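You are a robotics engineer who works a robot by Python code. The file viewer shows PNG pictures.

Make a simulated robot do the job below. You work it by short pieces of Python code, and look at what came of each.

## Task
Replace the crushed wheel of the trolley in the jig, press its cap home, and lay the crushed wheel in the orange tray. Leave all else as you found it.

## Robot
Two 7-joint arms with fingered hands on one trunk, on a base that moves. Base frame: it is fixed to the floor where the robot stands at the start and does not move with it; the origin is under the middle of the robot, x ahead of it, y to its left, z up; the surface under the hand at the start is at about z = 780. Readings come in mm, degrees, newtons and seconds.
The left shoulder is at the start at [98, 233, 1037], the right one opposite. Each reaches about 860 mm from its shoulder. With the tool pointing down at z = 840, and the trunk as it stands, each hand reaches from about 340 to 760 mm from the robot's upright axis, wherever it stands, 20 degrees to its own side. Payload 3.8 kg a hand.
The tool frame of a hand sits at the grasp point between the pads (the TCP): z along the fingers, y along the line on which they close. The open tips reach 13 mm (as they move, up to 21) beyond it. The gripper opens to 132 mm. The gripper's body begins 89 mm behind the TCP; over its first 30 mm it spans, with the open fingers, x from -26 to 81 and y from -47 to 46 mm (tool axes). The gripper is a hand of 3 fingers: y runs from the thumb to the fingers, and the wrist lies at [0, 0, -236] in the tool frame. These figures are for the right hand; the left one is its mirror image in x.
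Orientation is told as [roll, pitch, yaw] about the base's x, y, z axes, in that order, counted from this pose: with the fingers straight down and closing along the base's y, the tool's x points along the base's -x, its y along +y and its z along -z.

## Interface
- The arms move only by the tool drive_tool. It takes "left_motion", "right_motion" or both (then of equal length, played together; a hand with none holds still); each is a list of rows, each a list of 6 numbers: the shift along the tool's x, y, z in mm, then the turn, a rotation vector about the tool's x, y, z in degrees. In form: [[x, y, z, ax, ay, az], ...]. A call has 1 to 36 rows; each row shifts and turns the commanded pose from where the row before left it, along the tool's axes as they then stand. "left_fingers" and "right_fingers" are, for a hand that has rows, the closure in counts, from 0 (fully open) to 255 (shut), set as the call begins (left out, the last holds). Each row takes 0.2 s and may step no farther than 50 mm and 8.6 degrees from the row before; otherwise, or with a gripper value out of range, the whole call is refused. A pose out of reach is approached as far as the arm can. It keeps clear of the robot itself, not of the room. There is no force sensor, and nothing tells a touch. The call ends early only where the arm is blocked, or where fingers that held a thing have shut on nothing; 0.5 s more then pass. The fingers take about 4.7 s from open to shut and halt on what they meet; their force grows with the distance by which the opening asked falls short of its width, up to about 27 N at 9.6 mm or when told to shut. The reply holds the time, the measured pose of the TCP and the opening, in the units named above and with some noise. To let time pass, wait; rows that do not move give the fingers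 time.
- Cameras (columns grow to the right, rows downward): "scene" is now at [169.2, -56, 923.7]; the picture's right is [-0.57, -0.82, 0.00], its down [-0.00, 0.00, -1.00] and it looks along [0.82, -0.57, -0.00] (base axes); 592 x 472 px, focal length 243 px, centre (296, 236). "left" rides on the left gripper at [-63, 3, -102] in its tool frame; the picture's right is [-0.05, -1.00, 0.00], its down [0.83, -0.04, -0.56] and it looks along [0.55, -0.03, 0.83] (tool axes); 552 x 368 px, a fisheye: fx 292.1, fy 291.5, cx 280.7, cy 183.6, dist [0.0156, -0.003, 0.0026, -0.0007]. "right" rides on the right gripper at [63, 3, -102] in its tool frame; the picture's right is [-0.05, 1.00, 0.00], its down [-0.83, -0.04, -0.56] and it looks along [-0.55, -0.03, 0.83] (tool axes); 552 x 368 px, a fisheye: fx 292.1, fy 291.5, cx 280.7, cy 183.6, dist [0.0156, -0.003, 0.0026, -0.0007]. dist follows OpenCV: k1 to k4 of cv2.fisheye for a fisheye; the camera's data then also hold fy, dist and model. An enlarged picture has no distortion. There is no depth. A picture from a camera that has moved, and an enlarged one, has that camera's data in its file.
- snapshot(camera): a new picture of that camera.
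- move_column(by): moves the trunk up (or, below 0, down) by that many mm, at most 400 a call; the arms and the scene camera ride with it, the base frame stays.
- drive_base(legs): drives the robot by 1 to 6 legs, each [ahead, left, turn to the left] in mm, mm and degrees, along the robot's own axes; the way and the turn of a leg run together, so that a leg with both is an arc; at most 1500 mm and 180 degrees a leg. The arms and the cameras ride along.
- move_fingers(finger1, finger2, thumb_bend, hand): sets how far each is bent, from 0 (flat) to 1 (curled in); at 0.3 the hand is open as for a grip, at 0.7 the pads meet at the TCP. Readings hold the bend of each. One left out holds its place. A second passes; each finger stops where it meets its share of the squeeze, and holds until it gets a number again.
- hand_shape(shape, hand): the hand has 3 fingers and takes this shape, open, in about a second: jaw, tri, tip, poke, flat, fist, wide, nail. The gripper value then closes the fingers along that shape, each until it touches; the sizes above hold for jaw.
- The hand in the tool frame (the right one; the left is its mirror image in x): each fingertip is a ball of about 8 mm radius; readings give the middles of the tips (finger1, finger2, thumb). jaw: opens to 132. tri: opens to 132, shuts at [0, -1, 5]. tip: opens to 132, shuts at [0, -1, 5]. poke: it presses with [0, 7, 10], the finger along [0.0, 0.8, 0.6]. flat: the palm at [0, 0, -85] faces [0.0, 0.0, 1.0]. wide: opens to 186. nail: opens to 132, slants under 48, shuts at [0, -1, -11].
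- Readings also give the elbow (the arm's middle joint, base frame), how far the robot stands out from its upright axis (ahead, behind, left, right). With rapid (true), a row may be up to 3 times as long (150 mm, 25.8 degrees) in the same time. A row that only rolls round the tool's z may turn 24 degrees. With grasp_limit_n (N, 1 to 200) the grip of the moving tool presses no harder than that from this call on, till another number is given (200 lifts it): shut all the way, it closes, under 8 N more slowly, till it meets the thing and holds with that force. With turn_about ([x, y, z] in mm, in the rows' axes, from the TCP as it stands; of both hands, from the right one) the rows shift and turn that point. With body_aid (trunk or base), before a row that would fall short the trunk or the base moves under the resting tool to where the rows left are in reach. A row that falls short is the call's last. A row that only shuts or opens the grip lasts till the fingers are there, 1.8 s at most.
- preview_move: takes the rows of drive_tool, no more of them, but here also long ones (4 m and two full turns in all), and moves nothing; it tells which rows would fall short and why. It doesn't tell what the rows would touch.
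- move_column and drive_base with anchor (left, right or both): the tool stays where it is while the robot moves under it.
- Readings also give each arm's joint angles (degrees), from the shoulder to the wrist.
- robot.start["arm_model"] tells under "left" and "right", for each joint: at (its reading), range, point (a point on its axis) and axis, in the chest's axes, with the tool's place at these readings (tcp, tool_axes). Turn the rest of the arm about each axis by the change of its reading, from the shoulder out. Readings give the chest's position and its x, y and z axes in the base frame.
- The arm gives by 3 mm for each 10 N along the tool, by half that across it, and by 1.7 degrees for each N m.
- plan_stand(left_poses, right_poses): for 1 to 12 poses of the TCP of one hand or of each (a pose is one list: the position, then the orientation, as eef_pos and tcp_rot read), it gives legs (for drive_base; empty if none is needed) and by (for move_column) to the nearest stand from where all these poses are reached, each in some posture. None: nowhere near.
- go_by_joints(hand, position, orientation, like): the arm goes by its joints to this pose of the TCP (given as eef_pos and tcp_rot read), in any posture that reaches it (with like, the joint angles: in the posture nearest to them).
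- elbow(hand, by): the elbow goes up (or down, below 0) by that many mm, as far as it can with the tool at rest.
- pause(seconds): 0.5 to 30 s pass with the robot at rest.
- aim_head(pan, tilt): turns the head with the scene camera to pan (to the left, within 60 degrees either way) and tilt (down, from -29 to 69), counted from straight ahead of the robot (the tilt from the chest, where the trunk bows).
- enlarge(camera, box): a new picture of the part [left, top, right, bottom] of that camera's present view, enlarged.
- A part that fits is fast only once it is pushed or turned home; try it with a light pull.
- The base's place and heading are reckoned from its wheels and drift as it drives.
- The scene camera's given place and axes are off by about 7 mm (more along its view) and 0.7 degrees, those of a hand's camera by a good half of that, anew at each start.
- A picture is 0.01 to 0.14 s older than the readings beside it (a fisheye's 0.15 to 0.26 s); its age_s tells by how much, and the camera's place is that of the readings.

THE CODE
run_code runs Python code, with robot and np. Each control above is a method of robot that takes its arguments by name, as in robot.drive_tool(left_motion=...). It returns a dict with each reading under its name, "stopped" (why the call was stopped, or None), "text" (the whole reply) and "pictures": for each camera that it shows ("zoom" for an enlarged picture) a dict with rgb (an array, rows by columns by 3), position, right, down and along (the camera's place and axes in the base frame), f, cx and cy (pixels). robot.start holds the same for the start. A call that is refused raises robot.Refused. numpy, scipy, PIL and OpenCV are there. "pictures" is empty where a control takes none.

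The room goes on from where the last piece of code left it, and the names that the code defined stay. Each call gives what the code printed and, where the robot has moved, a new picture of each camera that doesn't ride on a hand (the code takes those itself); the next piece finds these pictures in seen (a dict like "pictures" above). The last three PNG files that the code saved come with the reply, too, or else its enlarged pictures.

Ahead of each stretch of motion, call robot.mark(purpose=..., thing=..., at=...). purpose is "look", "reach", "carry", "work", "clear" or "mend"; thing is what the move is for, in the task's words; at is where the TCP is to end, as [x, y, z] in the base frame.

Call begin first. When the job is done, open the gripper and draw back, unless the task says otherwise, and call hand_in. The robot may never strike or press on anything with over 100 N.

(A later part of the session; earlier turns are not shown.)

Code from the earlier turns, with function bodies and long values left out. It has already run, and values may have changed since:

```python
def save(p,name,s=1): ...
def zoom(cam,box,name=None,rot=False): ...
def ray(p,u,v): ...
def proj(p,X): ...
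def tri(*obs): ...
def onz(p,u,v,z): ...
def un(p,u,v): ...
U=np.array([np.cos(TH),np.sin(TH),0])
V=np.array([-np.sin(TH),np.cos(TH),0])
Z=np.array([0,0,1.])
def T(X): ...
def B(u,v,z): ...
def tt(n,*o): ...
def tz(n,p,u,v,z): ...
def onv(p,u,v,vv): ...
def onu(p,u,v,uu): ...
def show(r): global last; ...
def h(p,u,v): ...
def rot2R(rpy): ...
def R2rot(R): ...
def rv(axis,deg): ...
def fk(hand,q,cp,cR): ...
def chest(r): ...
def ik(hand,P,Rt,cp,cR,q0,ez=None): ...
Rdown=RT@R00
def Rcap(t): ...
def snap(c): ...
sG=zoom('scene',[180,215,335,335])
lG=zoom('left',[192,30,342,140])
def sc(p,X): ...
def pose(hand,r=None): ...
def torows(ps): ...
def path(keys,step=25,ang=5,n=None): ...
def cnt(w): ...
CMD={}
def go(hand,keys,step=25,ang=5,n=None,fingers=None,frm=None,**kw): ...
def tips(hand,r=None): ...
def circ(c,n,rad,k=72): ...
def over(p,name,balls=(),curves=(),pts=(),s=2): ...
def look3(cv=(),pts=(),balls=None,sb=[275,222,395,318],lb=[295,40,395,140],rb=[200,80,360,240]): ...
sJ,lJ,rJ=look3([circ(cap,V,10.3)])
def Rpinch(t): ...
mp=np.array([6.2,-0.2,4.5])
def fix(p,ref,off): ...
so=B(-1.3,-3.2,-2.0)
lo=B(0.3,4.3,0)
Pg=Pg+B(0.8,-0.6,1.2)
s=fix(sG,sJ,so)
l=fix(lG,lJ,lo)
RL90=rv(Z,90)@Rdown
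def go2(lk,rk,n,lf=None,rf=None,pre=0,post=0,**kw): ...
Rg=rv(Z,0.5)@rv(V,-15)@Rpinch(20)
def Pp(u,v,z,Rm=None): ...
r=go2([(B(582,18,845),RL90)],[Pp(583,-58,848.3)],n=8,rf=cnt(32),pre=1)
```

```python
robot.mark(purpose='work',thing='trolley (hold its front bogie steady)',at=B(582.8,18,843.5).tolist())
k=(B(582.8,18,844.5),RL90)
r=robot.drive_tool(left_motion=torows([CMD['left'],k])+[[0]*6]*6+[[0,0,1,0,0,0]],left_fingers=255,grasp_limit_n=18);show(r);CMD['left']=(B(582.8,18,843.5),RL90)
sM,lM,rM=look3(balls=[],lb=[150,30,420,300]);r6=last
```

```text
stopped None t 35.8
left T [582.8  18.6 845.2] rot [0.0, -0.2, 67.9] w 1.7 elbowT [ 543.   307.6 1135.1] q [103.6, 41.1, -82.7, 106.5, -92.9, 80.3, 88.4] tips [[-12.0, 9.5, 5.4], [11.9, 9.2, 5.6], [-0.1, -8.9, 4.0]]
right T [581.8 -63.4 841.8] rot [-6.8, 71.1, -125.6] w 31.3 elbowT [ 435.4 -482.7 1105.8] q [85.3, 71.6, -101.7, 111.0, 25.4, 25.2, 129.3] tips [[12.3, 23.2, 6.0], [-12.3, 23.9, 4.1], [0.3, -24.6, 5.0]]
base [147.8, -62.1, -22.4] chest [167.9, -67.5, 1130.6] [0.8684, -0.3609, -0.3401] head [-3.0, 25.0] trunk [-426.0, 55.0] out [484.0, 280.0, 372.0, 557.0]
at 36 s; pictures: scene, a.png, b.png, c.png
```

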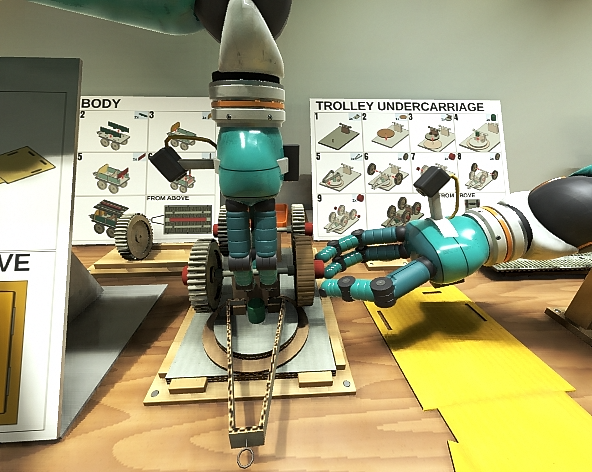

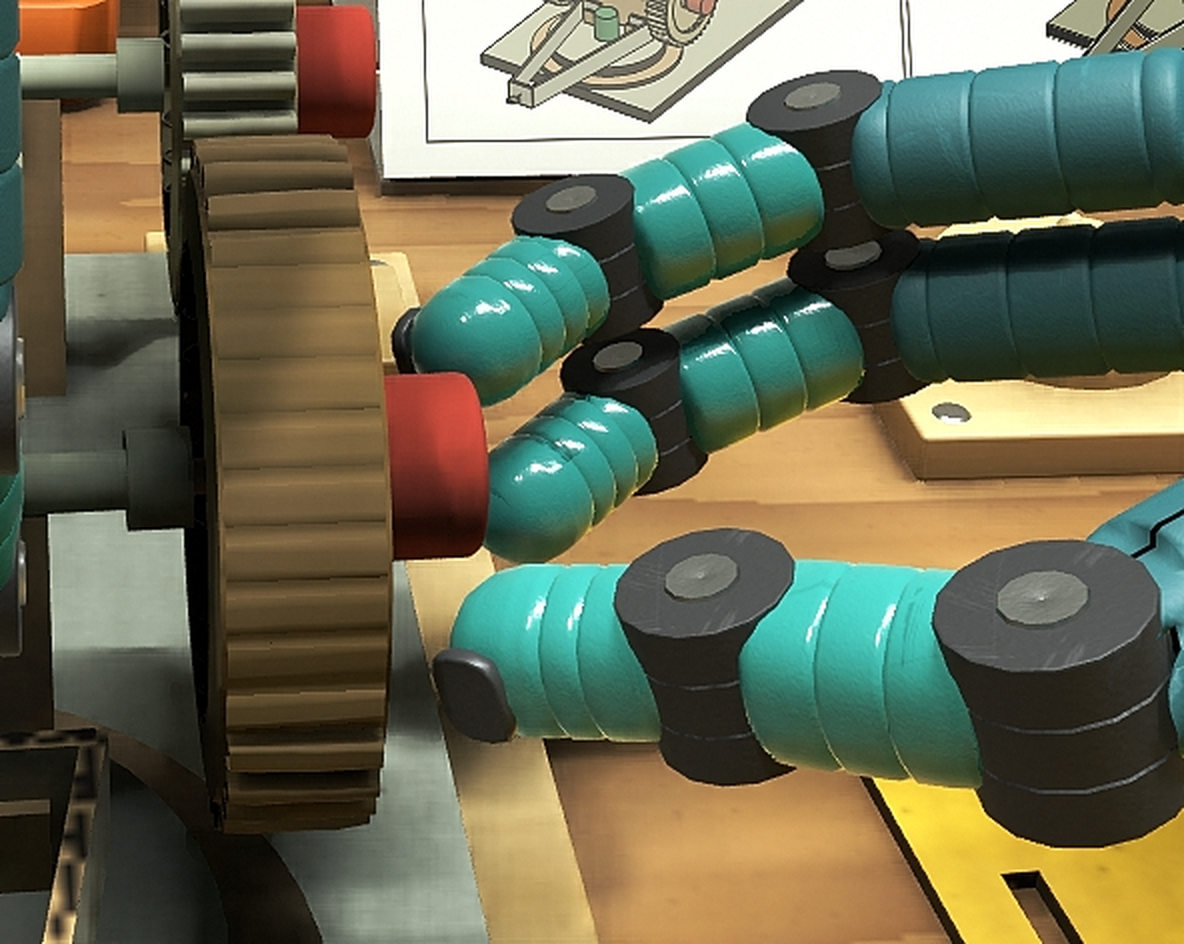

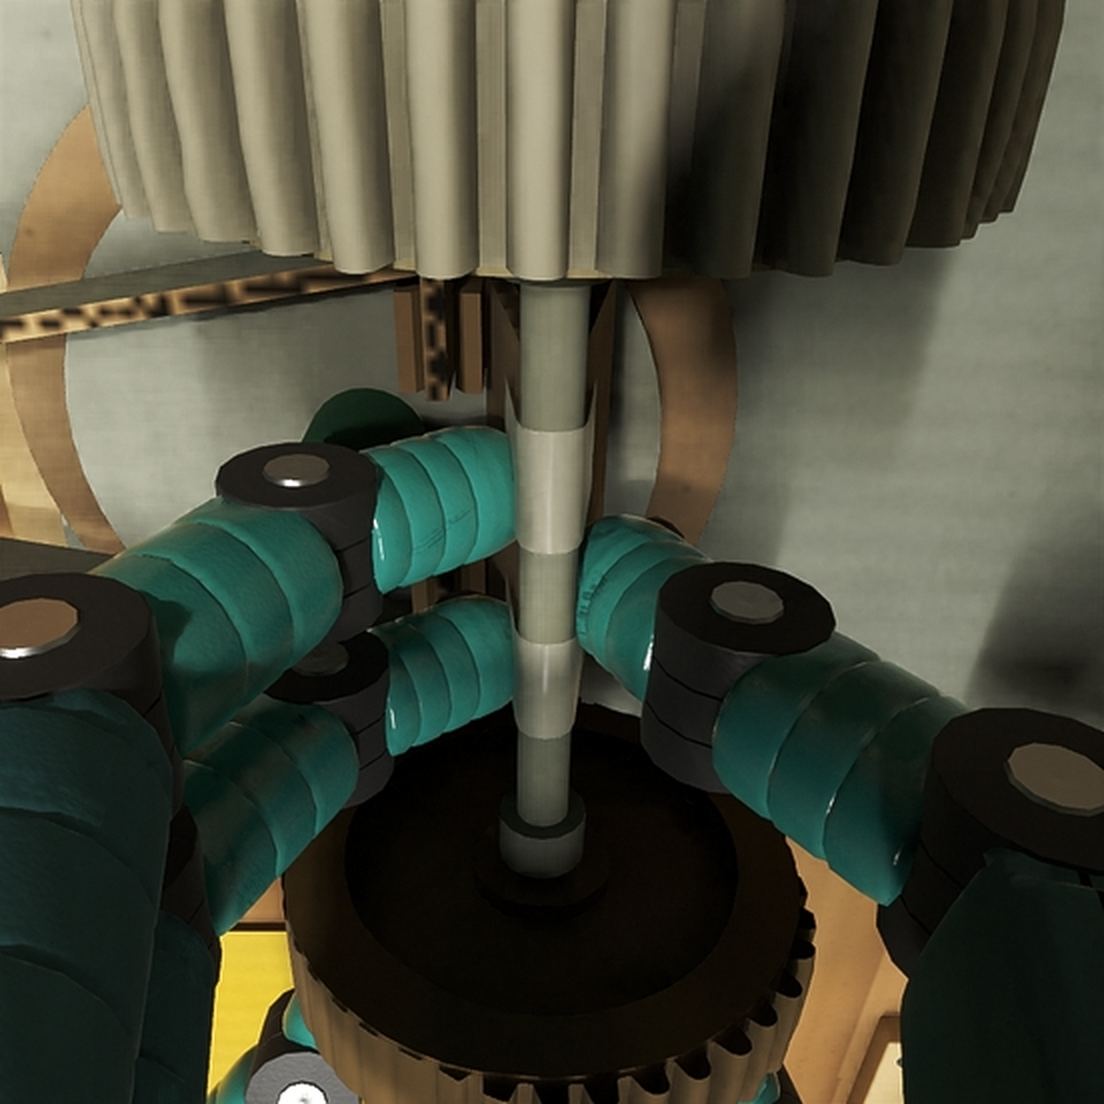

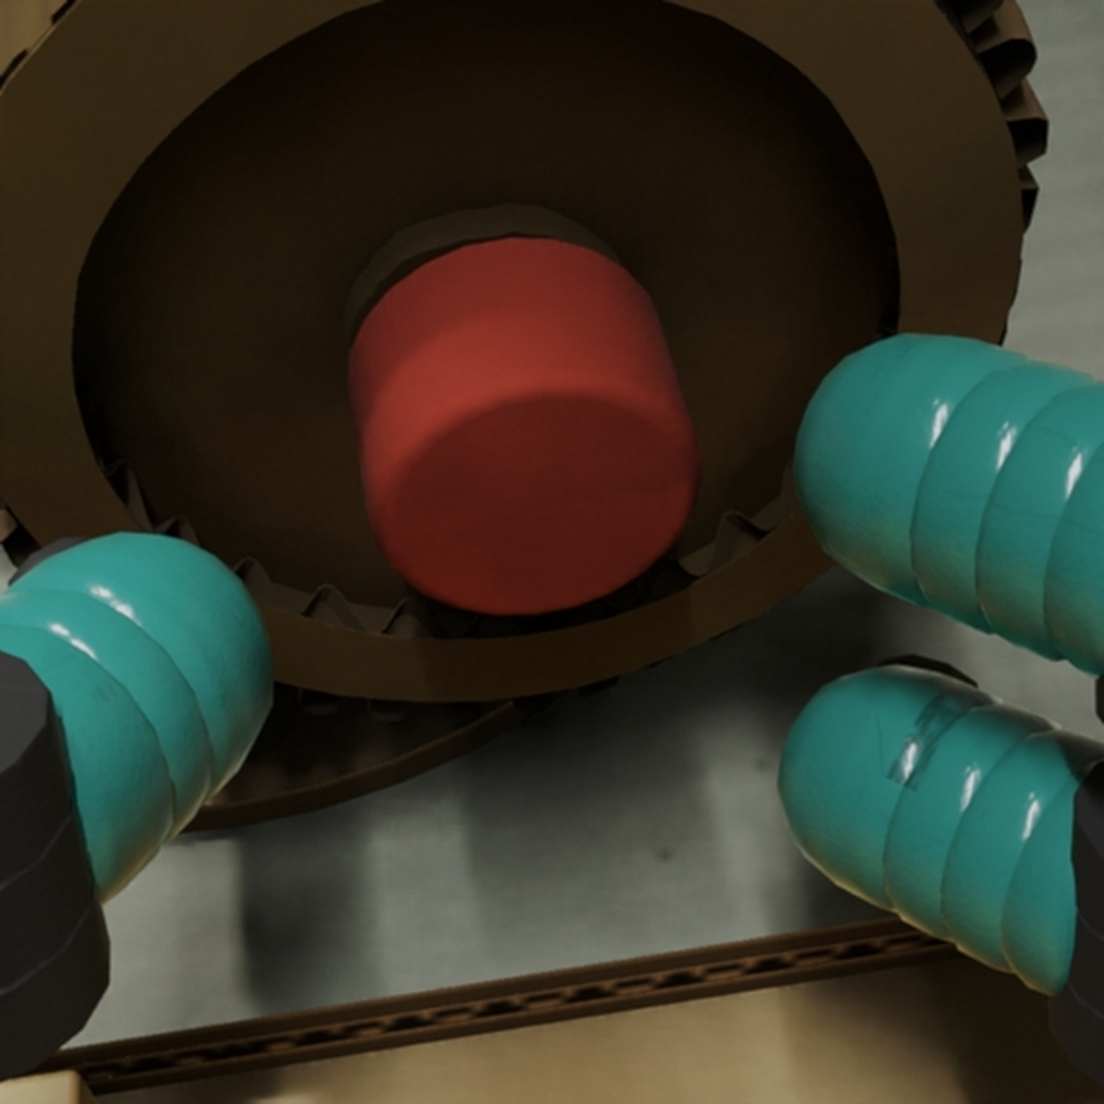

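```python
s=fix(sM,sJ,so)
a=tt('thumb',h(s,530,648),h(rM,150,660));b=tt('f1',h(s,480,339),h(rM,922,462));b2=tt('f2',h(s,534,497),h(rM,892,783));c=tt('cap',h(s,476,465),h(rM,533,497))
print(T((a+b)/2),T(c-(a+b)/2),[T(t) for t in tips('right')])
s=fix(sJ,sJ,so)
a=tt('thumb',h(s,642,590),h(rJ,215,655));b=tt('f1',h(s,540,309),h(rJ,865,466));c=tt('cap',h(s,490,473),h(rJ,581,523))
print(T((a+b)/2),T(c-(a+b)/2))
print(T(CMD['right'][0]))
```

```text
thumb [557.2 -56.2 841.7] [0.8, 0.8]
f1 [607.2 -58.3 850. ] [0.2, 0.2]
f2 [604.7 -66.2 828.3] [0.8, 0.8]
cap [583.2 -54.  847.8] [0.1, 0.1]
[582.2 -57.2 845.8] [1.  3.3 1.9] [array([606.4, -56.7, 850.6]), array([605. , -66.4, 827.9]), array([558. , -55.5, 841.4])]
thumb [557.9 -67.3 848. ] [0.6, 0.6]
f1 [599.7 -63.5 858.5] [0.2, 0.2]
cap [581.6 -55.2 847.7] [0.1, 0.1]
[578.8 -65.4 853.2] [ 2.8 10.1 -5.5]
[582.3 -64.2 843.9]
at 36 s; pictures: none, as the robot has not moved
```

```python
def rel(hand,d,turn=None,about=np.zeros(3),frm=None):
    p,Rm=frm or CMD.get(hand) or pose(hand)
    Rn=Rm if turn is None else turn@Rm
    return (p+Rm@about+B(*d)-Rn@about,Rn)
k=rel('right',(0.8,6.0,1.7),rv(Z,4.2),mp)
robot.mark(purpose='reach',thing='cap of the crushed wheel',at=k[0].tolist())
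r=go('right',[k],n=4,fingers=cnt(22))
print([T(t) for t in tips('right')])
def look2(sb=[275,222,395,318],rb=[200,80,360,240],cv=(),pts=()):
    s=fix(zoom('scene',sb),sJ,so);over(s,'a.png',(),cv,pts)
    rr=zoom('right',rb);over(rr,'c.png',(),cv,pts)
    return s,rr
s,rr=look2()
```

```text
stopped None t 37.2
left T [582.8  18.6 845.2] rot [0.0, -0.2, 67.9] w 2.2 elbowT [ 543.   307.6 1135.1] q [103.6, 41.1, -82.7, 106.5, -92.9, 80.3, 88.4] tips [[-12.0, 9.5, 5.4], [11.9, 9.2, 5.6], [-0.1, -8.9, 4.0]]
right T [583.6 -57.6 845. ] rot [-6.9, 71.1, -121.7] w 22.3 elbowT [ 448.4 -472.9 1116. ] q [89.2, 69.5, -105.0, 108.0, 22.5, 29.4, 132.8] tips [[12.4, 19.8, 6.2], [-12.7, 18.8, 5.3], [-0.3, -22.2, 5.0]]
base [147.8, -62.0, -22.4] chest [167.7, -67.5, 1130.6] [0.8684, -0.3609, -0.34] head [-3.0, 25.0] trunk [-426.0, 55.0] out [484.0, 280.0, 371.0, 547.0]
err [ 0.   0.7 -0.6] [ 0.1  0.2 -0.2]
[array([604.2, -48.9, 854. ]), array([601.8, -57.7, 830.5]), array([561.6, -51.7, 844. ])]
at 37 s; pictures: scene, a.png, c.png
```

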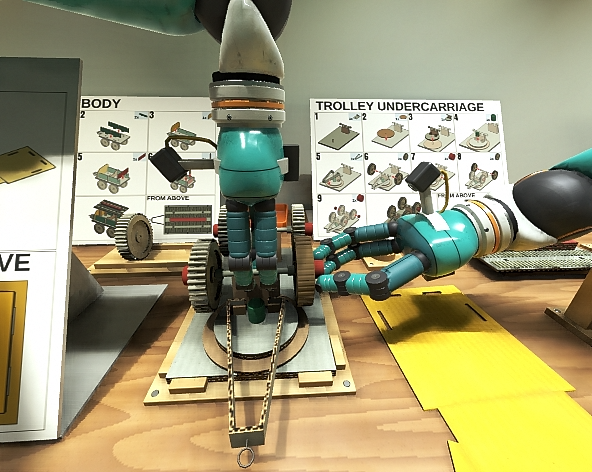

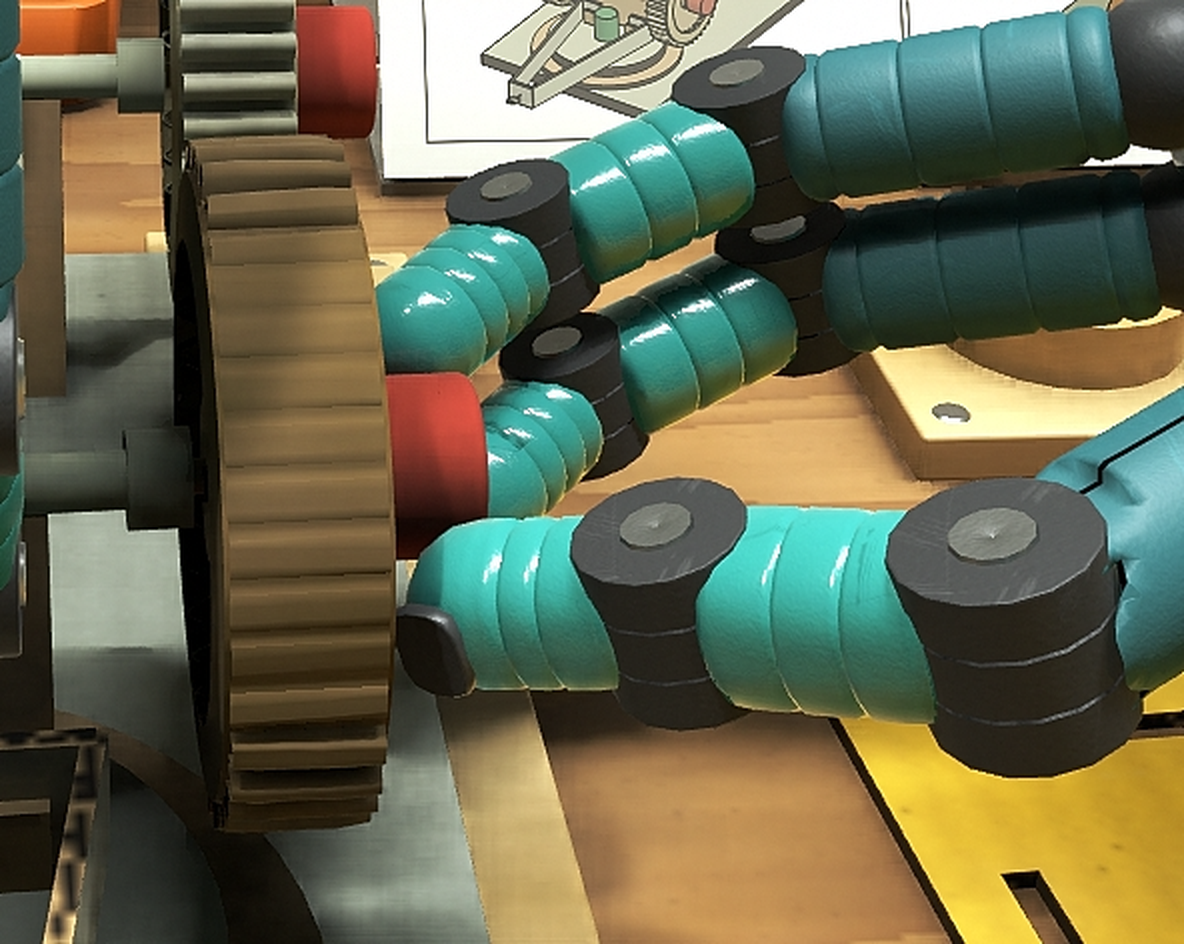

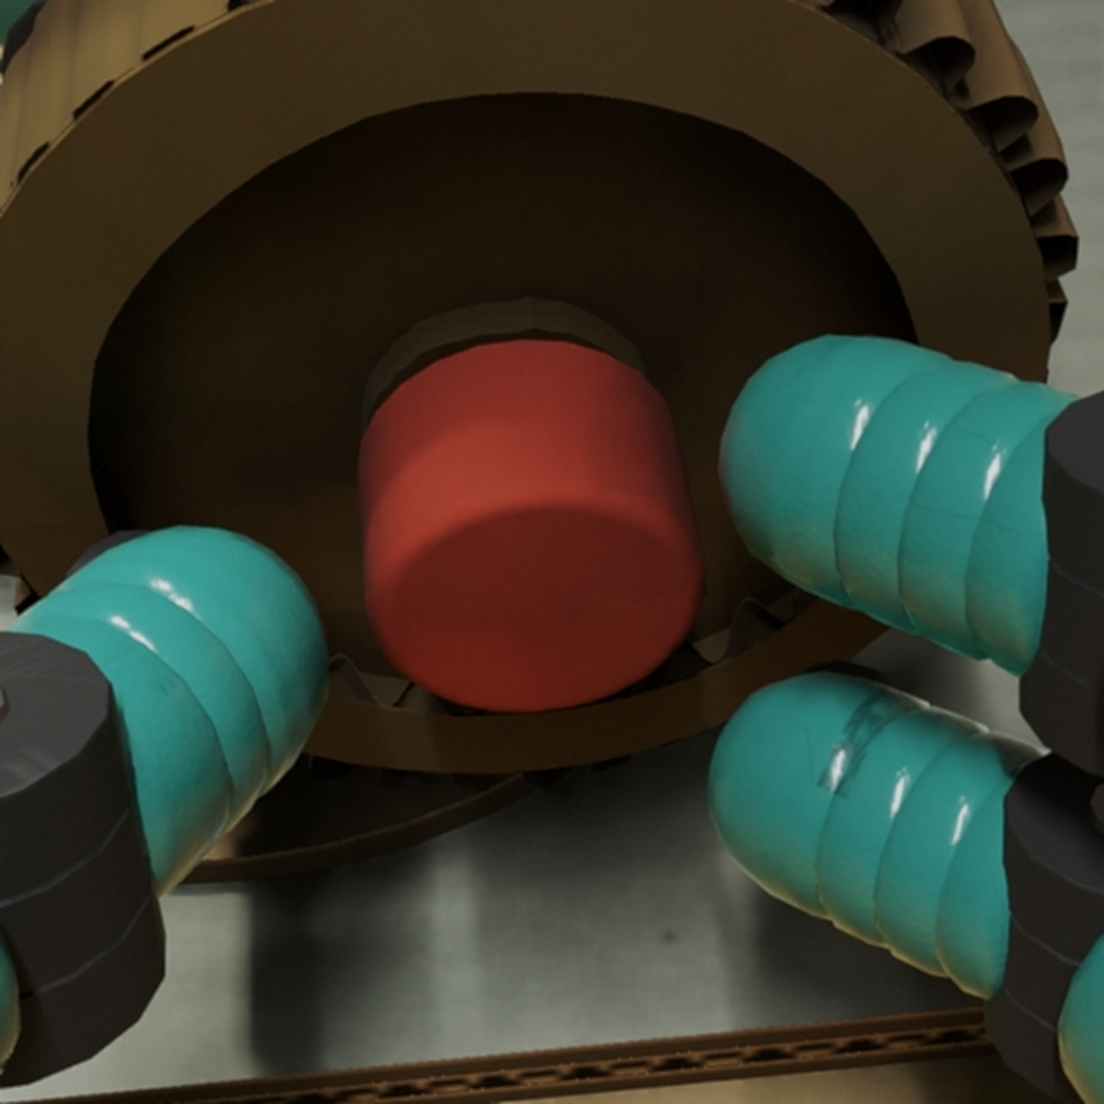

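```python
k=rel('right',(0,0.6,-0.2))
r=robot.drive_tool(right_motion=torows([CMD['right'],k])+[[0]*6]*5,right_fingers=243,grasp_limit_n=200);show(r);CMD['right']=k
print([T(t) for t in tips('right')])
s,rr=look2();r7=last
```

```text
stopped None t 40.1
left T [582.9  18.8 845.1] rot [-0.1, -0.2, 68.1] w 2.5 elbowT [ 543.   307.6 1135.1] q [103.5, 41.1, -82.7, 106.6, -93.0, 80.2, 88.6] tips [[-12.0, 9.5, 5.4], [11.9, 9.2, 5.6], [-0.1, -8.9, 4.0]]
right T [583.5 -57.8 844.3] rot [-6.9, 71.1, -121.7] w 11.5 elbowT [ 448.4 -472.9 1116. ] q [89.1, 69.5, -104.9, 108.0, 22.5, 29.3, 132.6] tips [[11.9, 16.7, 4.8], [-12.2, 2.9, 0.9], [0.1, -11.1, 3.8]]
base [147.8, -62.1, -22.4] chest [167.8, -67.4, 1130.6] [0.8684, -0.3609, -0.3401] head [-3.0, 25.0] trunk [-426.0, 55.0] out [483.0, 280.0, 372.0, 547.0]
[array([601. , -50.4, 853.4]), array([585.7, -61.1, 832.4]), array([572.5, -53.6, 843.6])]
at 40 s; pictures: scene, a.png, c.png
```

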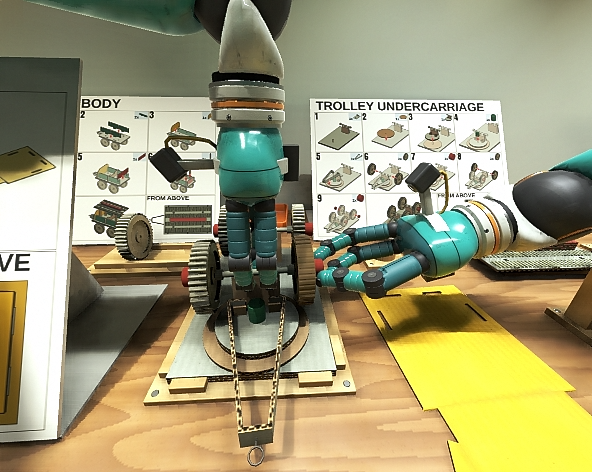

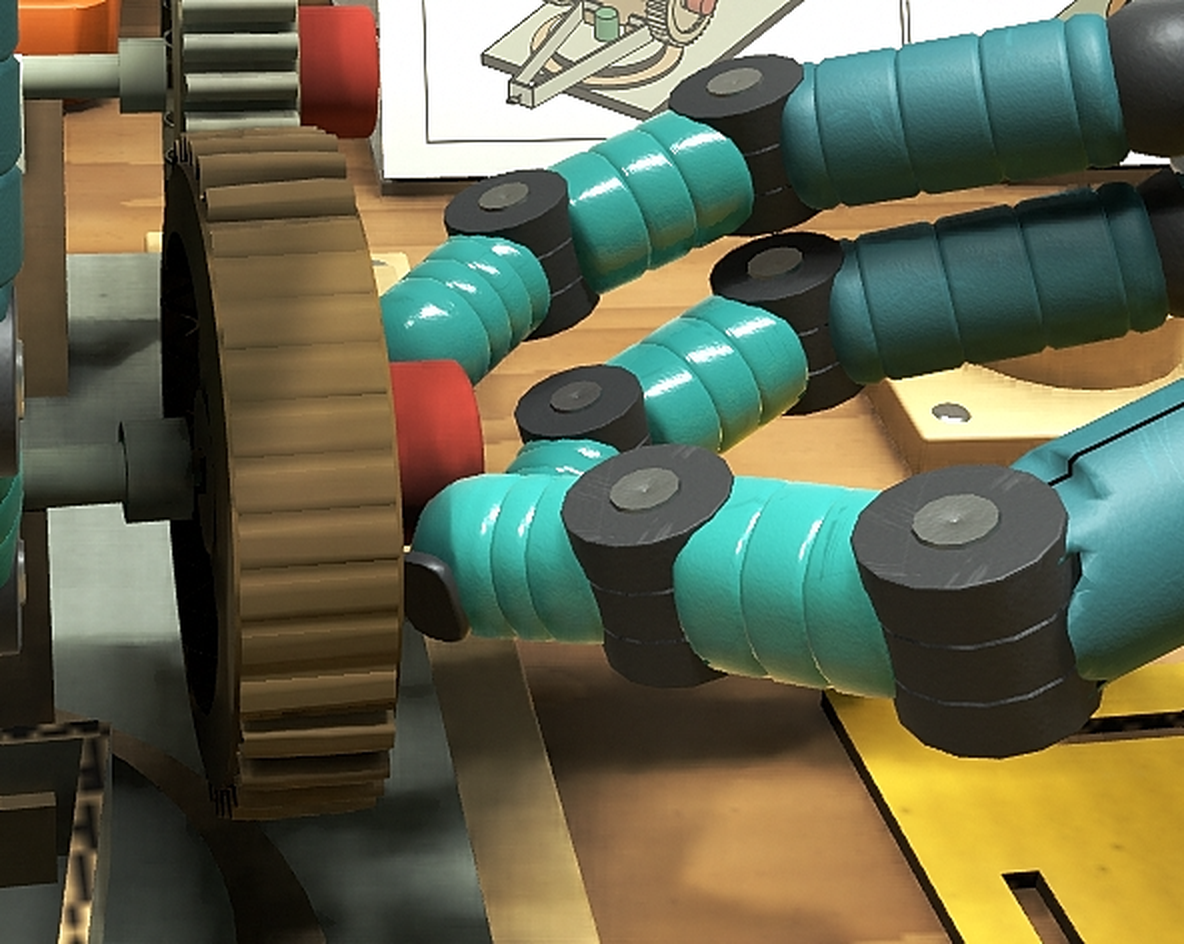

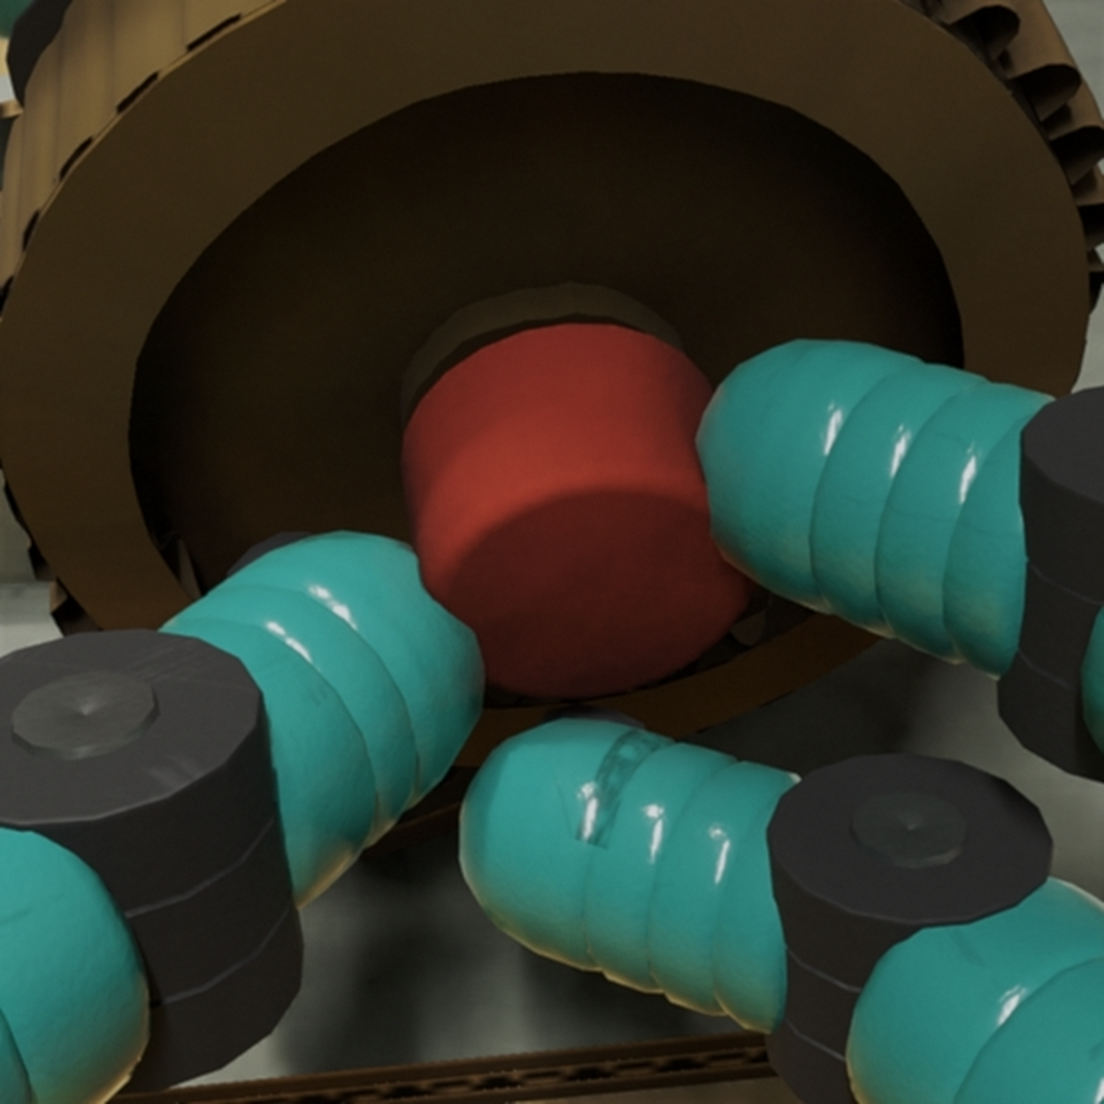

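```python
a=tt('thumb',h(s,495,556),h(rr,360,660));b=tt('f1',h(s,425,338),h(rr,825,466));c=tt('cap',h(s,468,452),h(rr,585,592))
print(T((a+b)/2),T(c-(a+b)/2))
l=zoom('left',[150,30,420,300]);save(l,'b.png',2)
```

```text
thumb [572.5 -54.6 842.9] [0.3, 0.3]
f1 [603.1 -51.2 852.5] [0.5, 0.5]
cap [587.5 -54.  846.5] [0.5, 0.5]
[587.8 -52.9 847.7] [-0.2 -1.1 -1.2]
at 40 s; pictures: b.png
```

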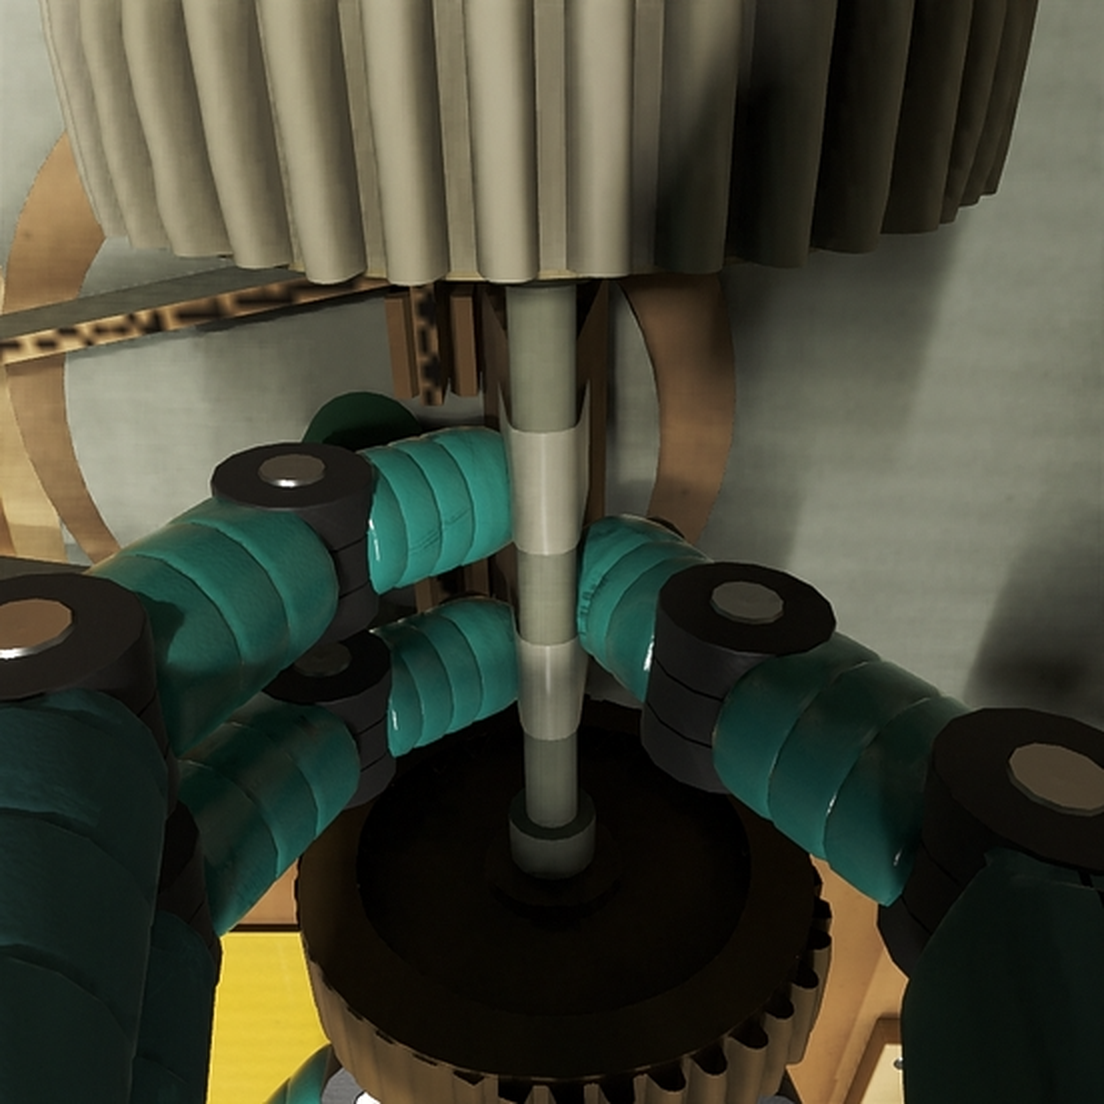

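```python
k=rel('right',(-1.7,-5,0))
robot.mark(purpose='work',thing='cap (pull it off the axle)',at=k[0].tolist())
r=go('right',[k],n=5)
print([T(t) for t in tips('right')])
s,rr=look2();r8=last
```

```text
stopped None t 41.4
left T [582.8  18.3 845.1] rot [-0.1, -0.1, 68.0] w 2.5 elbowT [ 543.   307.6 1135.1] q [103.5, 41.1, -82.7, 106.6, -93.0, 80.2, 88.5] tips [[-12.0, 9.5, 5.4], [11.9, 9.2, 5.6], [-0.1, -8.9, 4.0]]
right T [583.4 -63.5 844.8] rot [-6.9, 71.1, -121.7] w 9.9 elbowT [ 445.4 -473.8 1118.2] q [89.2, 70.2, -105.3, 107.9, 22.1, 30.1, 132.8] tips [[12.2, 17.8, 6.4], [-12.6, 5.1, 1.8], [0.2, -11.4, 4.2]]
base [147.8, -62.1, -22.4] chest [167.7, -67.6, 1130.6] [0.8684, -0.361, -0.34] head [-3.0, 25.0] trunk [-426.0, 55.0] out [482.0, 280.0, 372.0, 549.0]
err [ 1.5 -0.8 -0.6] [ 0.1  0.2 -0.2]
[array([602. , -54.5, 853.6]), array([587.8, -66.1, 832.1]), array([572.2, -58.8, 844.1])]
at 41 s; pictures: scene, a.png, c.png
```

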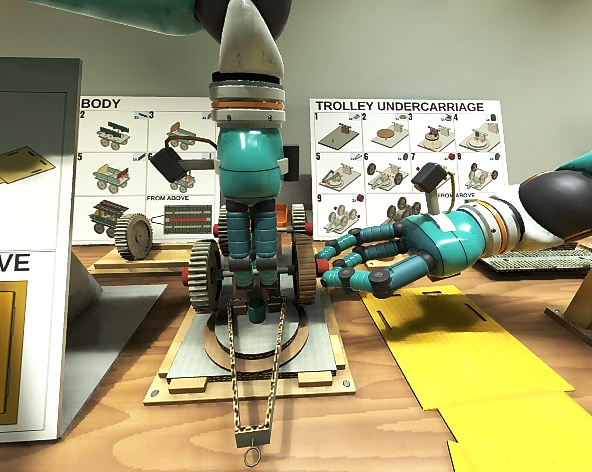

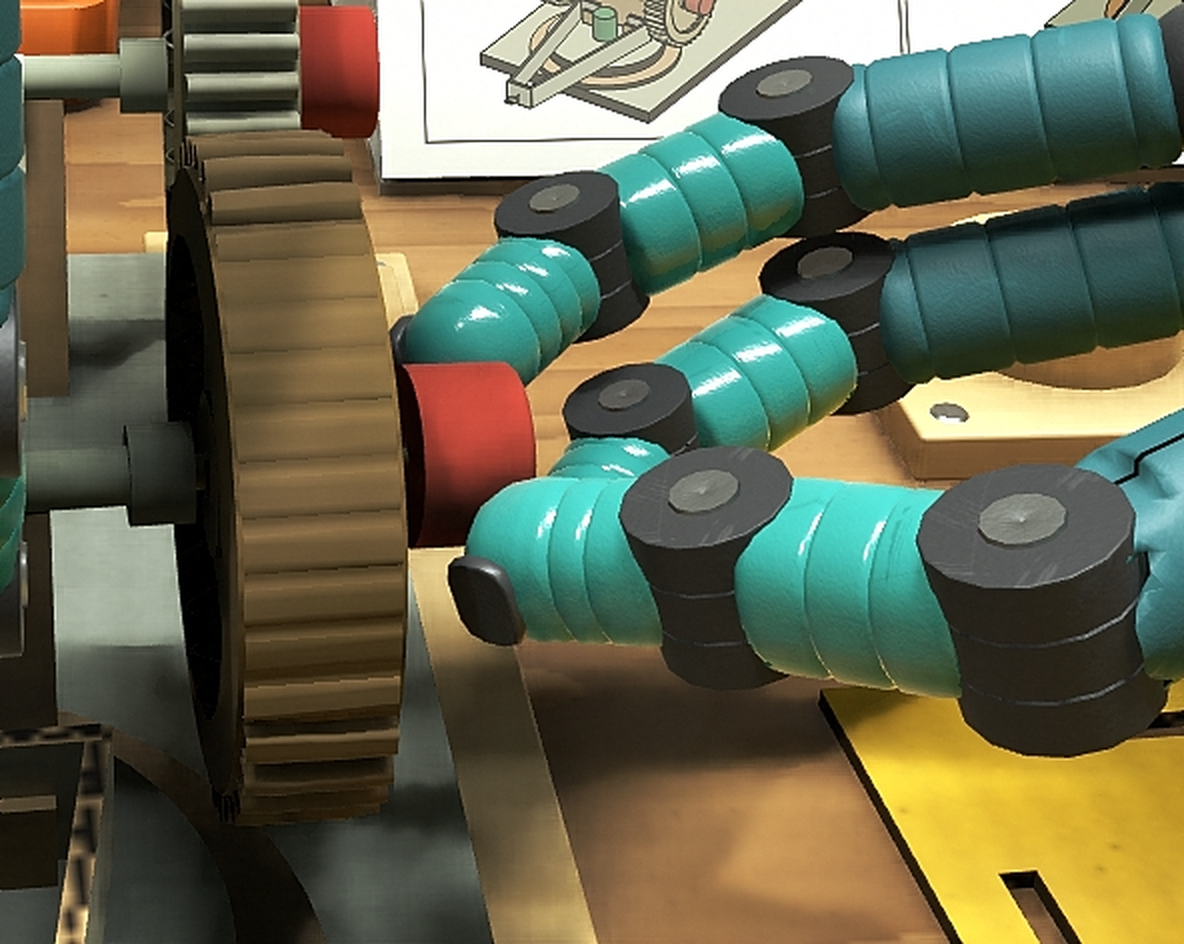

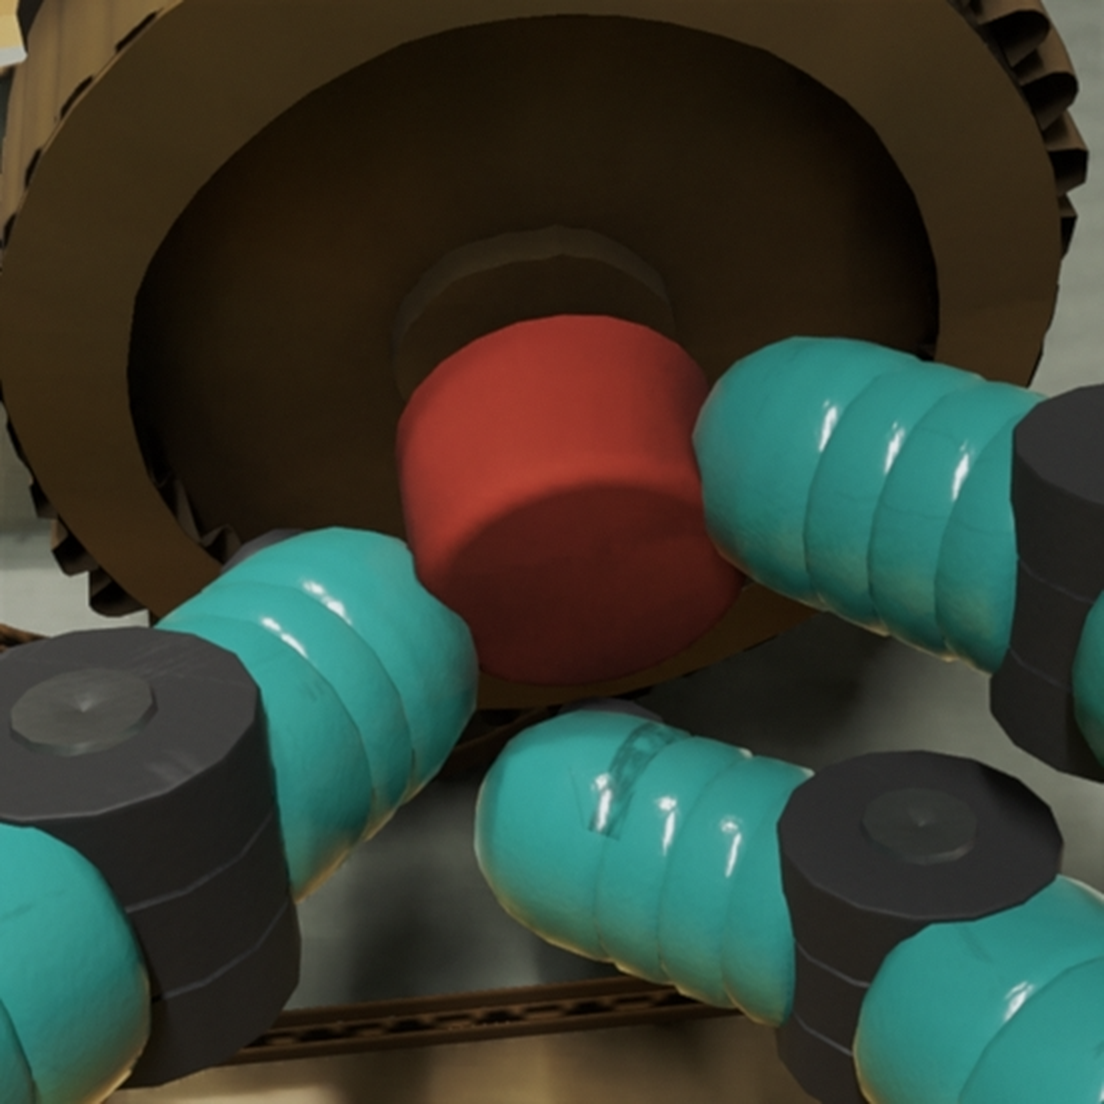

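```python
K_on=(rel('right',(0,5,0)))
k=rel('right',(0.7,-12,0))
r=go('right',[k],n=6)
print([T(t) for t in tips('right')])
s9,rr9=look2();r9=last;K_off=k
l9=zoom('left',[150,30,420,300]);save(l9,'b.png',2)
```

```text
stopped None t 42.9
left T [582.7  18.4 845.1] rot [-0.1, -0.1, 68.0] w 2.5 elbowT [ 543.   307.6 1135.1] q [103.5, 41.1, -82.7, 106.6, -93.0, 80.2, 88.5] tips [[-12.0, 9.5, 5.4], [11.9, 9.2, 5.6], [-0.1, -8.9, 4.0]]
right T [582.1 -76.  845.6] rot [-6.9, 71.1, -121.7] w 9.9 elbowT [ 437.7 -478.4 1121.2] q [89.3, 71.6, -106.0, 107.8, 21.4, 31.7, 133.1] tips [[12.2, 16.9, 6.6], [-11.8, 5.5, 2.0], [-0.1, -12.7, 4.0]]
base [147.8, -62.1, -22.4] chest [167.8, -67.6, 1130.6] [0.8684, -0.3609, -0.3401] head [-3.0, 25.0] trunk [-426.0, 55.0] out [482.0, 280.0, 372.0, 555.0]
err [-0.4 -1.3  0.2] [ 0.1  0.2 -0.2]
[array([599.9, -66.8, 854.4]), array([587.1, -78.1, 833.6]), array([569.6, -71.5, 844.7])]
at 43 s; pictures: scene, a.png, c.png, b.png
```

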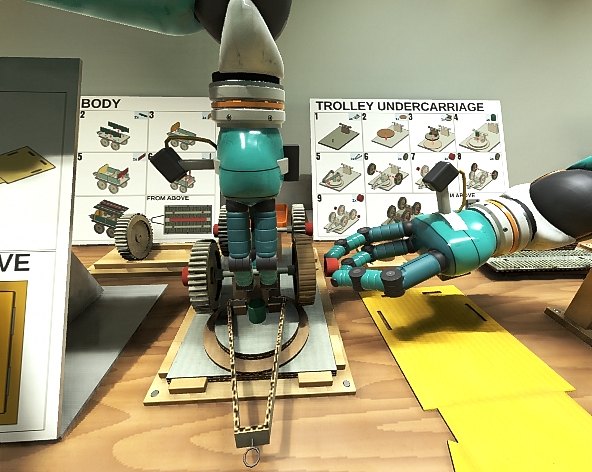

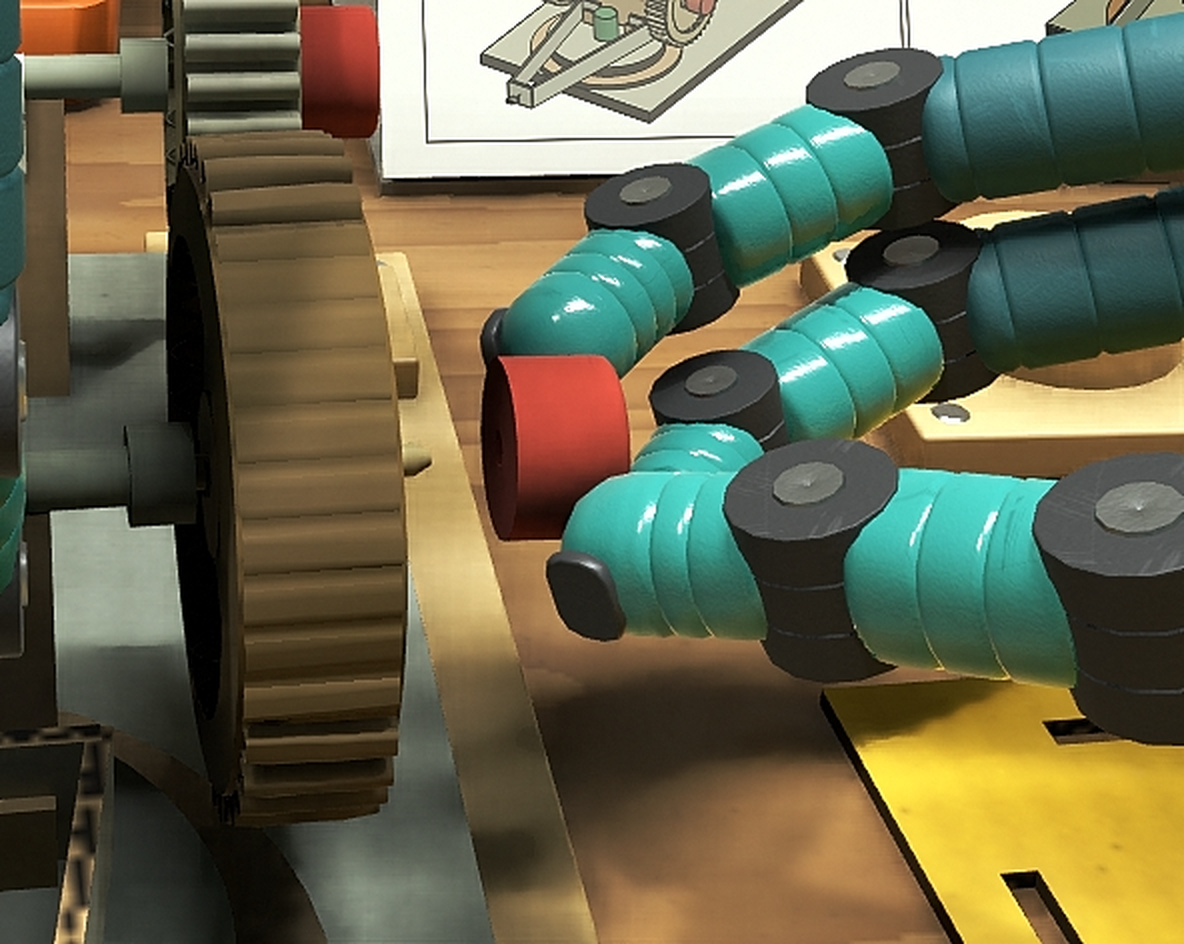

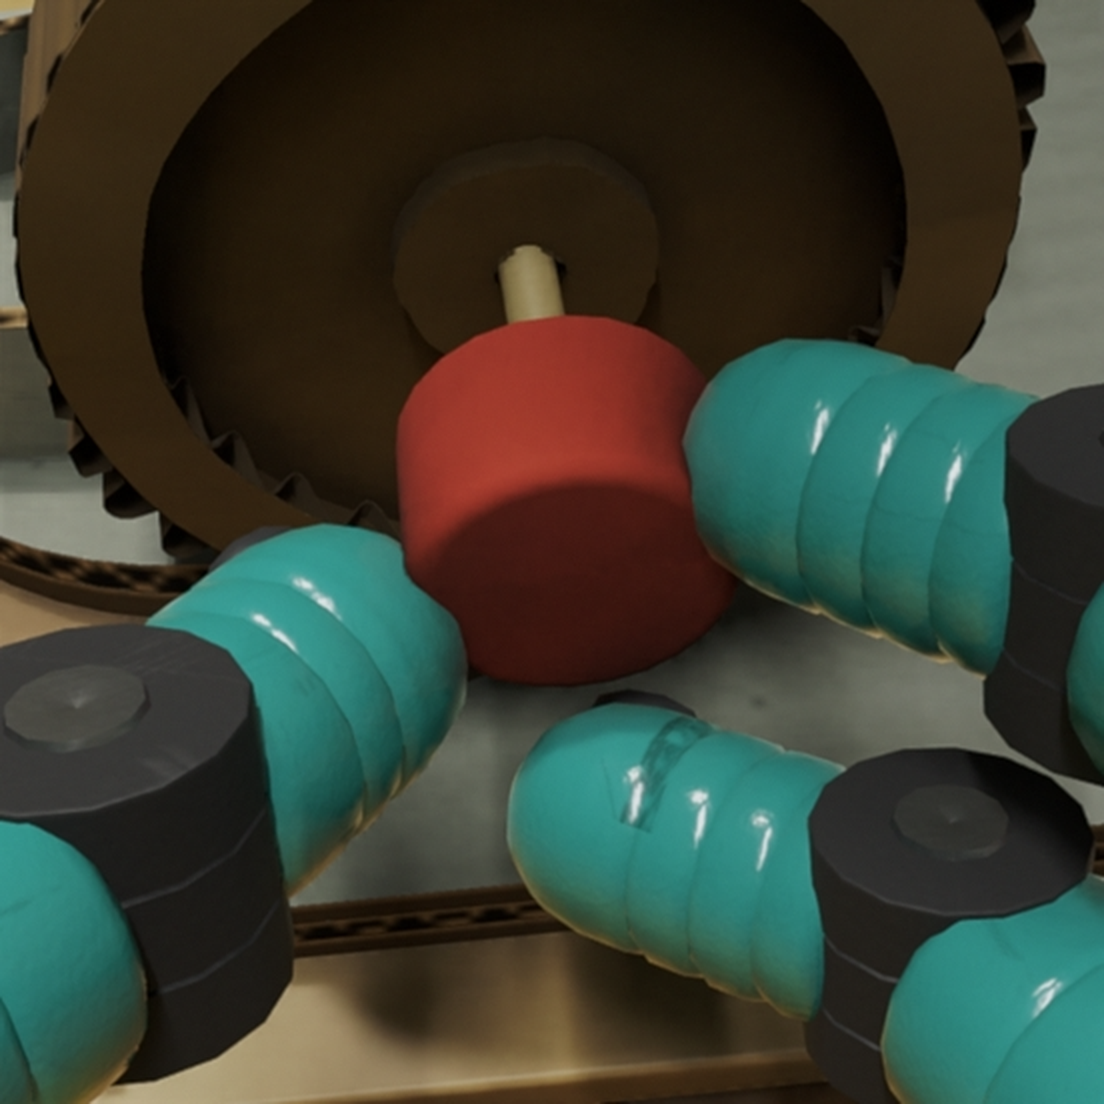

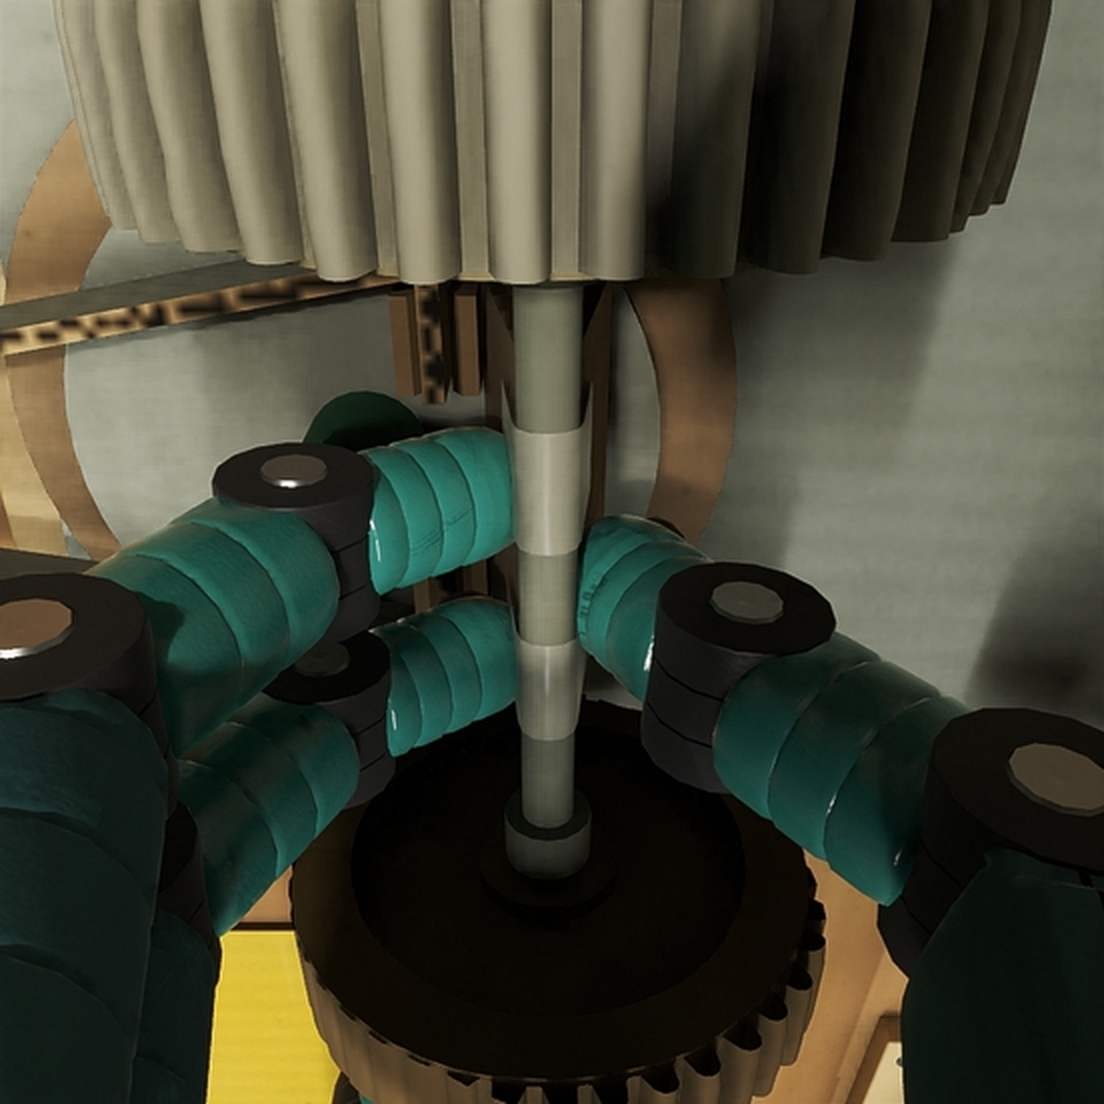

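```python
print('tip',T(onz(*h(s9,431,461),847.8)),'hub',T(onz(*h(rr9,529,270),847.8)), 'collar',T(onz(*h(s9,194,472),847.8)))
Rw=rv(Z,4)@Rdown
robot.mark(purpose='reach',thing='crushed wheel',at=B(585.5,-31,882).tolist())
K_aside=rel('right',(0,-75,28),rv(U,-4),mp)
lk=[(B(582.8,18,893),rv(Z,84)@Rdown),(B(584,-5,914),rv(Z,42)@Rdown),(B(585.5,-31,906),Rw)]
r=go2(lk,[K_aside],n=24,lf=cnt(38),pre=3)
s,rr=look2(sb=[235,170,395,298],rb=[180,0,380,240]);l=zoom('left',[150,30,420,300]);save(l,'b.png',2)
```

```text
tip [584.5 -49.  847.8] hub [584.9 -38.3 847.8] collar [583.9 -22.4 847.8]
stopped None t 49.6
left T [586.9 -31.  905.5] rot [0.1, 0.0, -18.0] w 37.7 elbowT [ 552.3  264.9 1156.4] q [109.4, 34.7, -77.0, 99.6, -86.8, 86.6, 2.8] tips [[-12.5, 26.7, 5.0], [12.2, 27.6, 5.5], [0.1, -28.5, 4.0]]
right T [ 582.9 -150.8  873. ] rot [-4.4, 67.1, -119.0] w 9.9 elbowT [ 400.8 -504.  1165.1] q [97.7, 82.5, -113.6, 108.3, 12.5, 39.6, 141.5] tips [[12.2, 16.9, 6.6], [-11.8, 5.5, 2.0], [-0.1, -12.7, 4.0]]
base [147.8, -62.0, -22.4] chest [167.9, -67.5, 1130.4] [0.8682, -0.3608, -0.3407] head [-3.0, 25.0] trunk [-426.0, 55.0] out [516.0, 280.0, 326.0, 581.0]
left err [ 1.4 -0.  -0.5]
right err [ 0.4 -0.9 -0.8]
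at 50 s; pictures: scene, a.png, c.png, b.png
```

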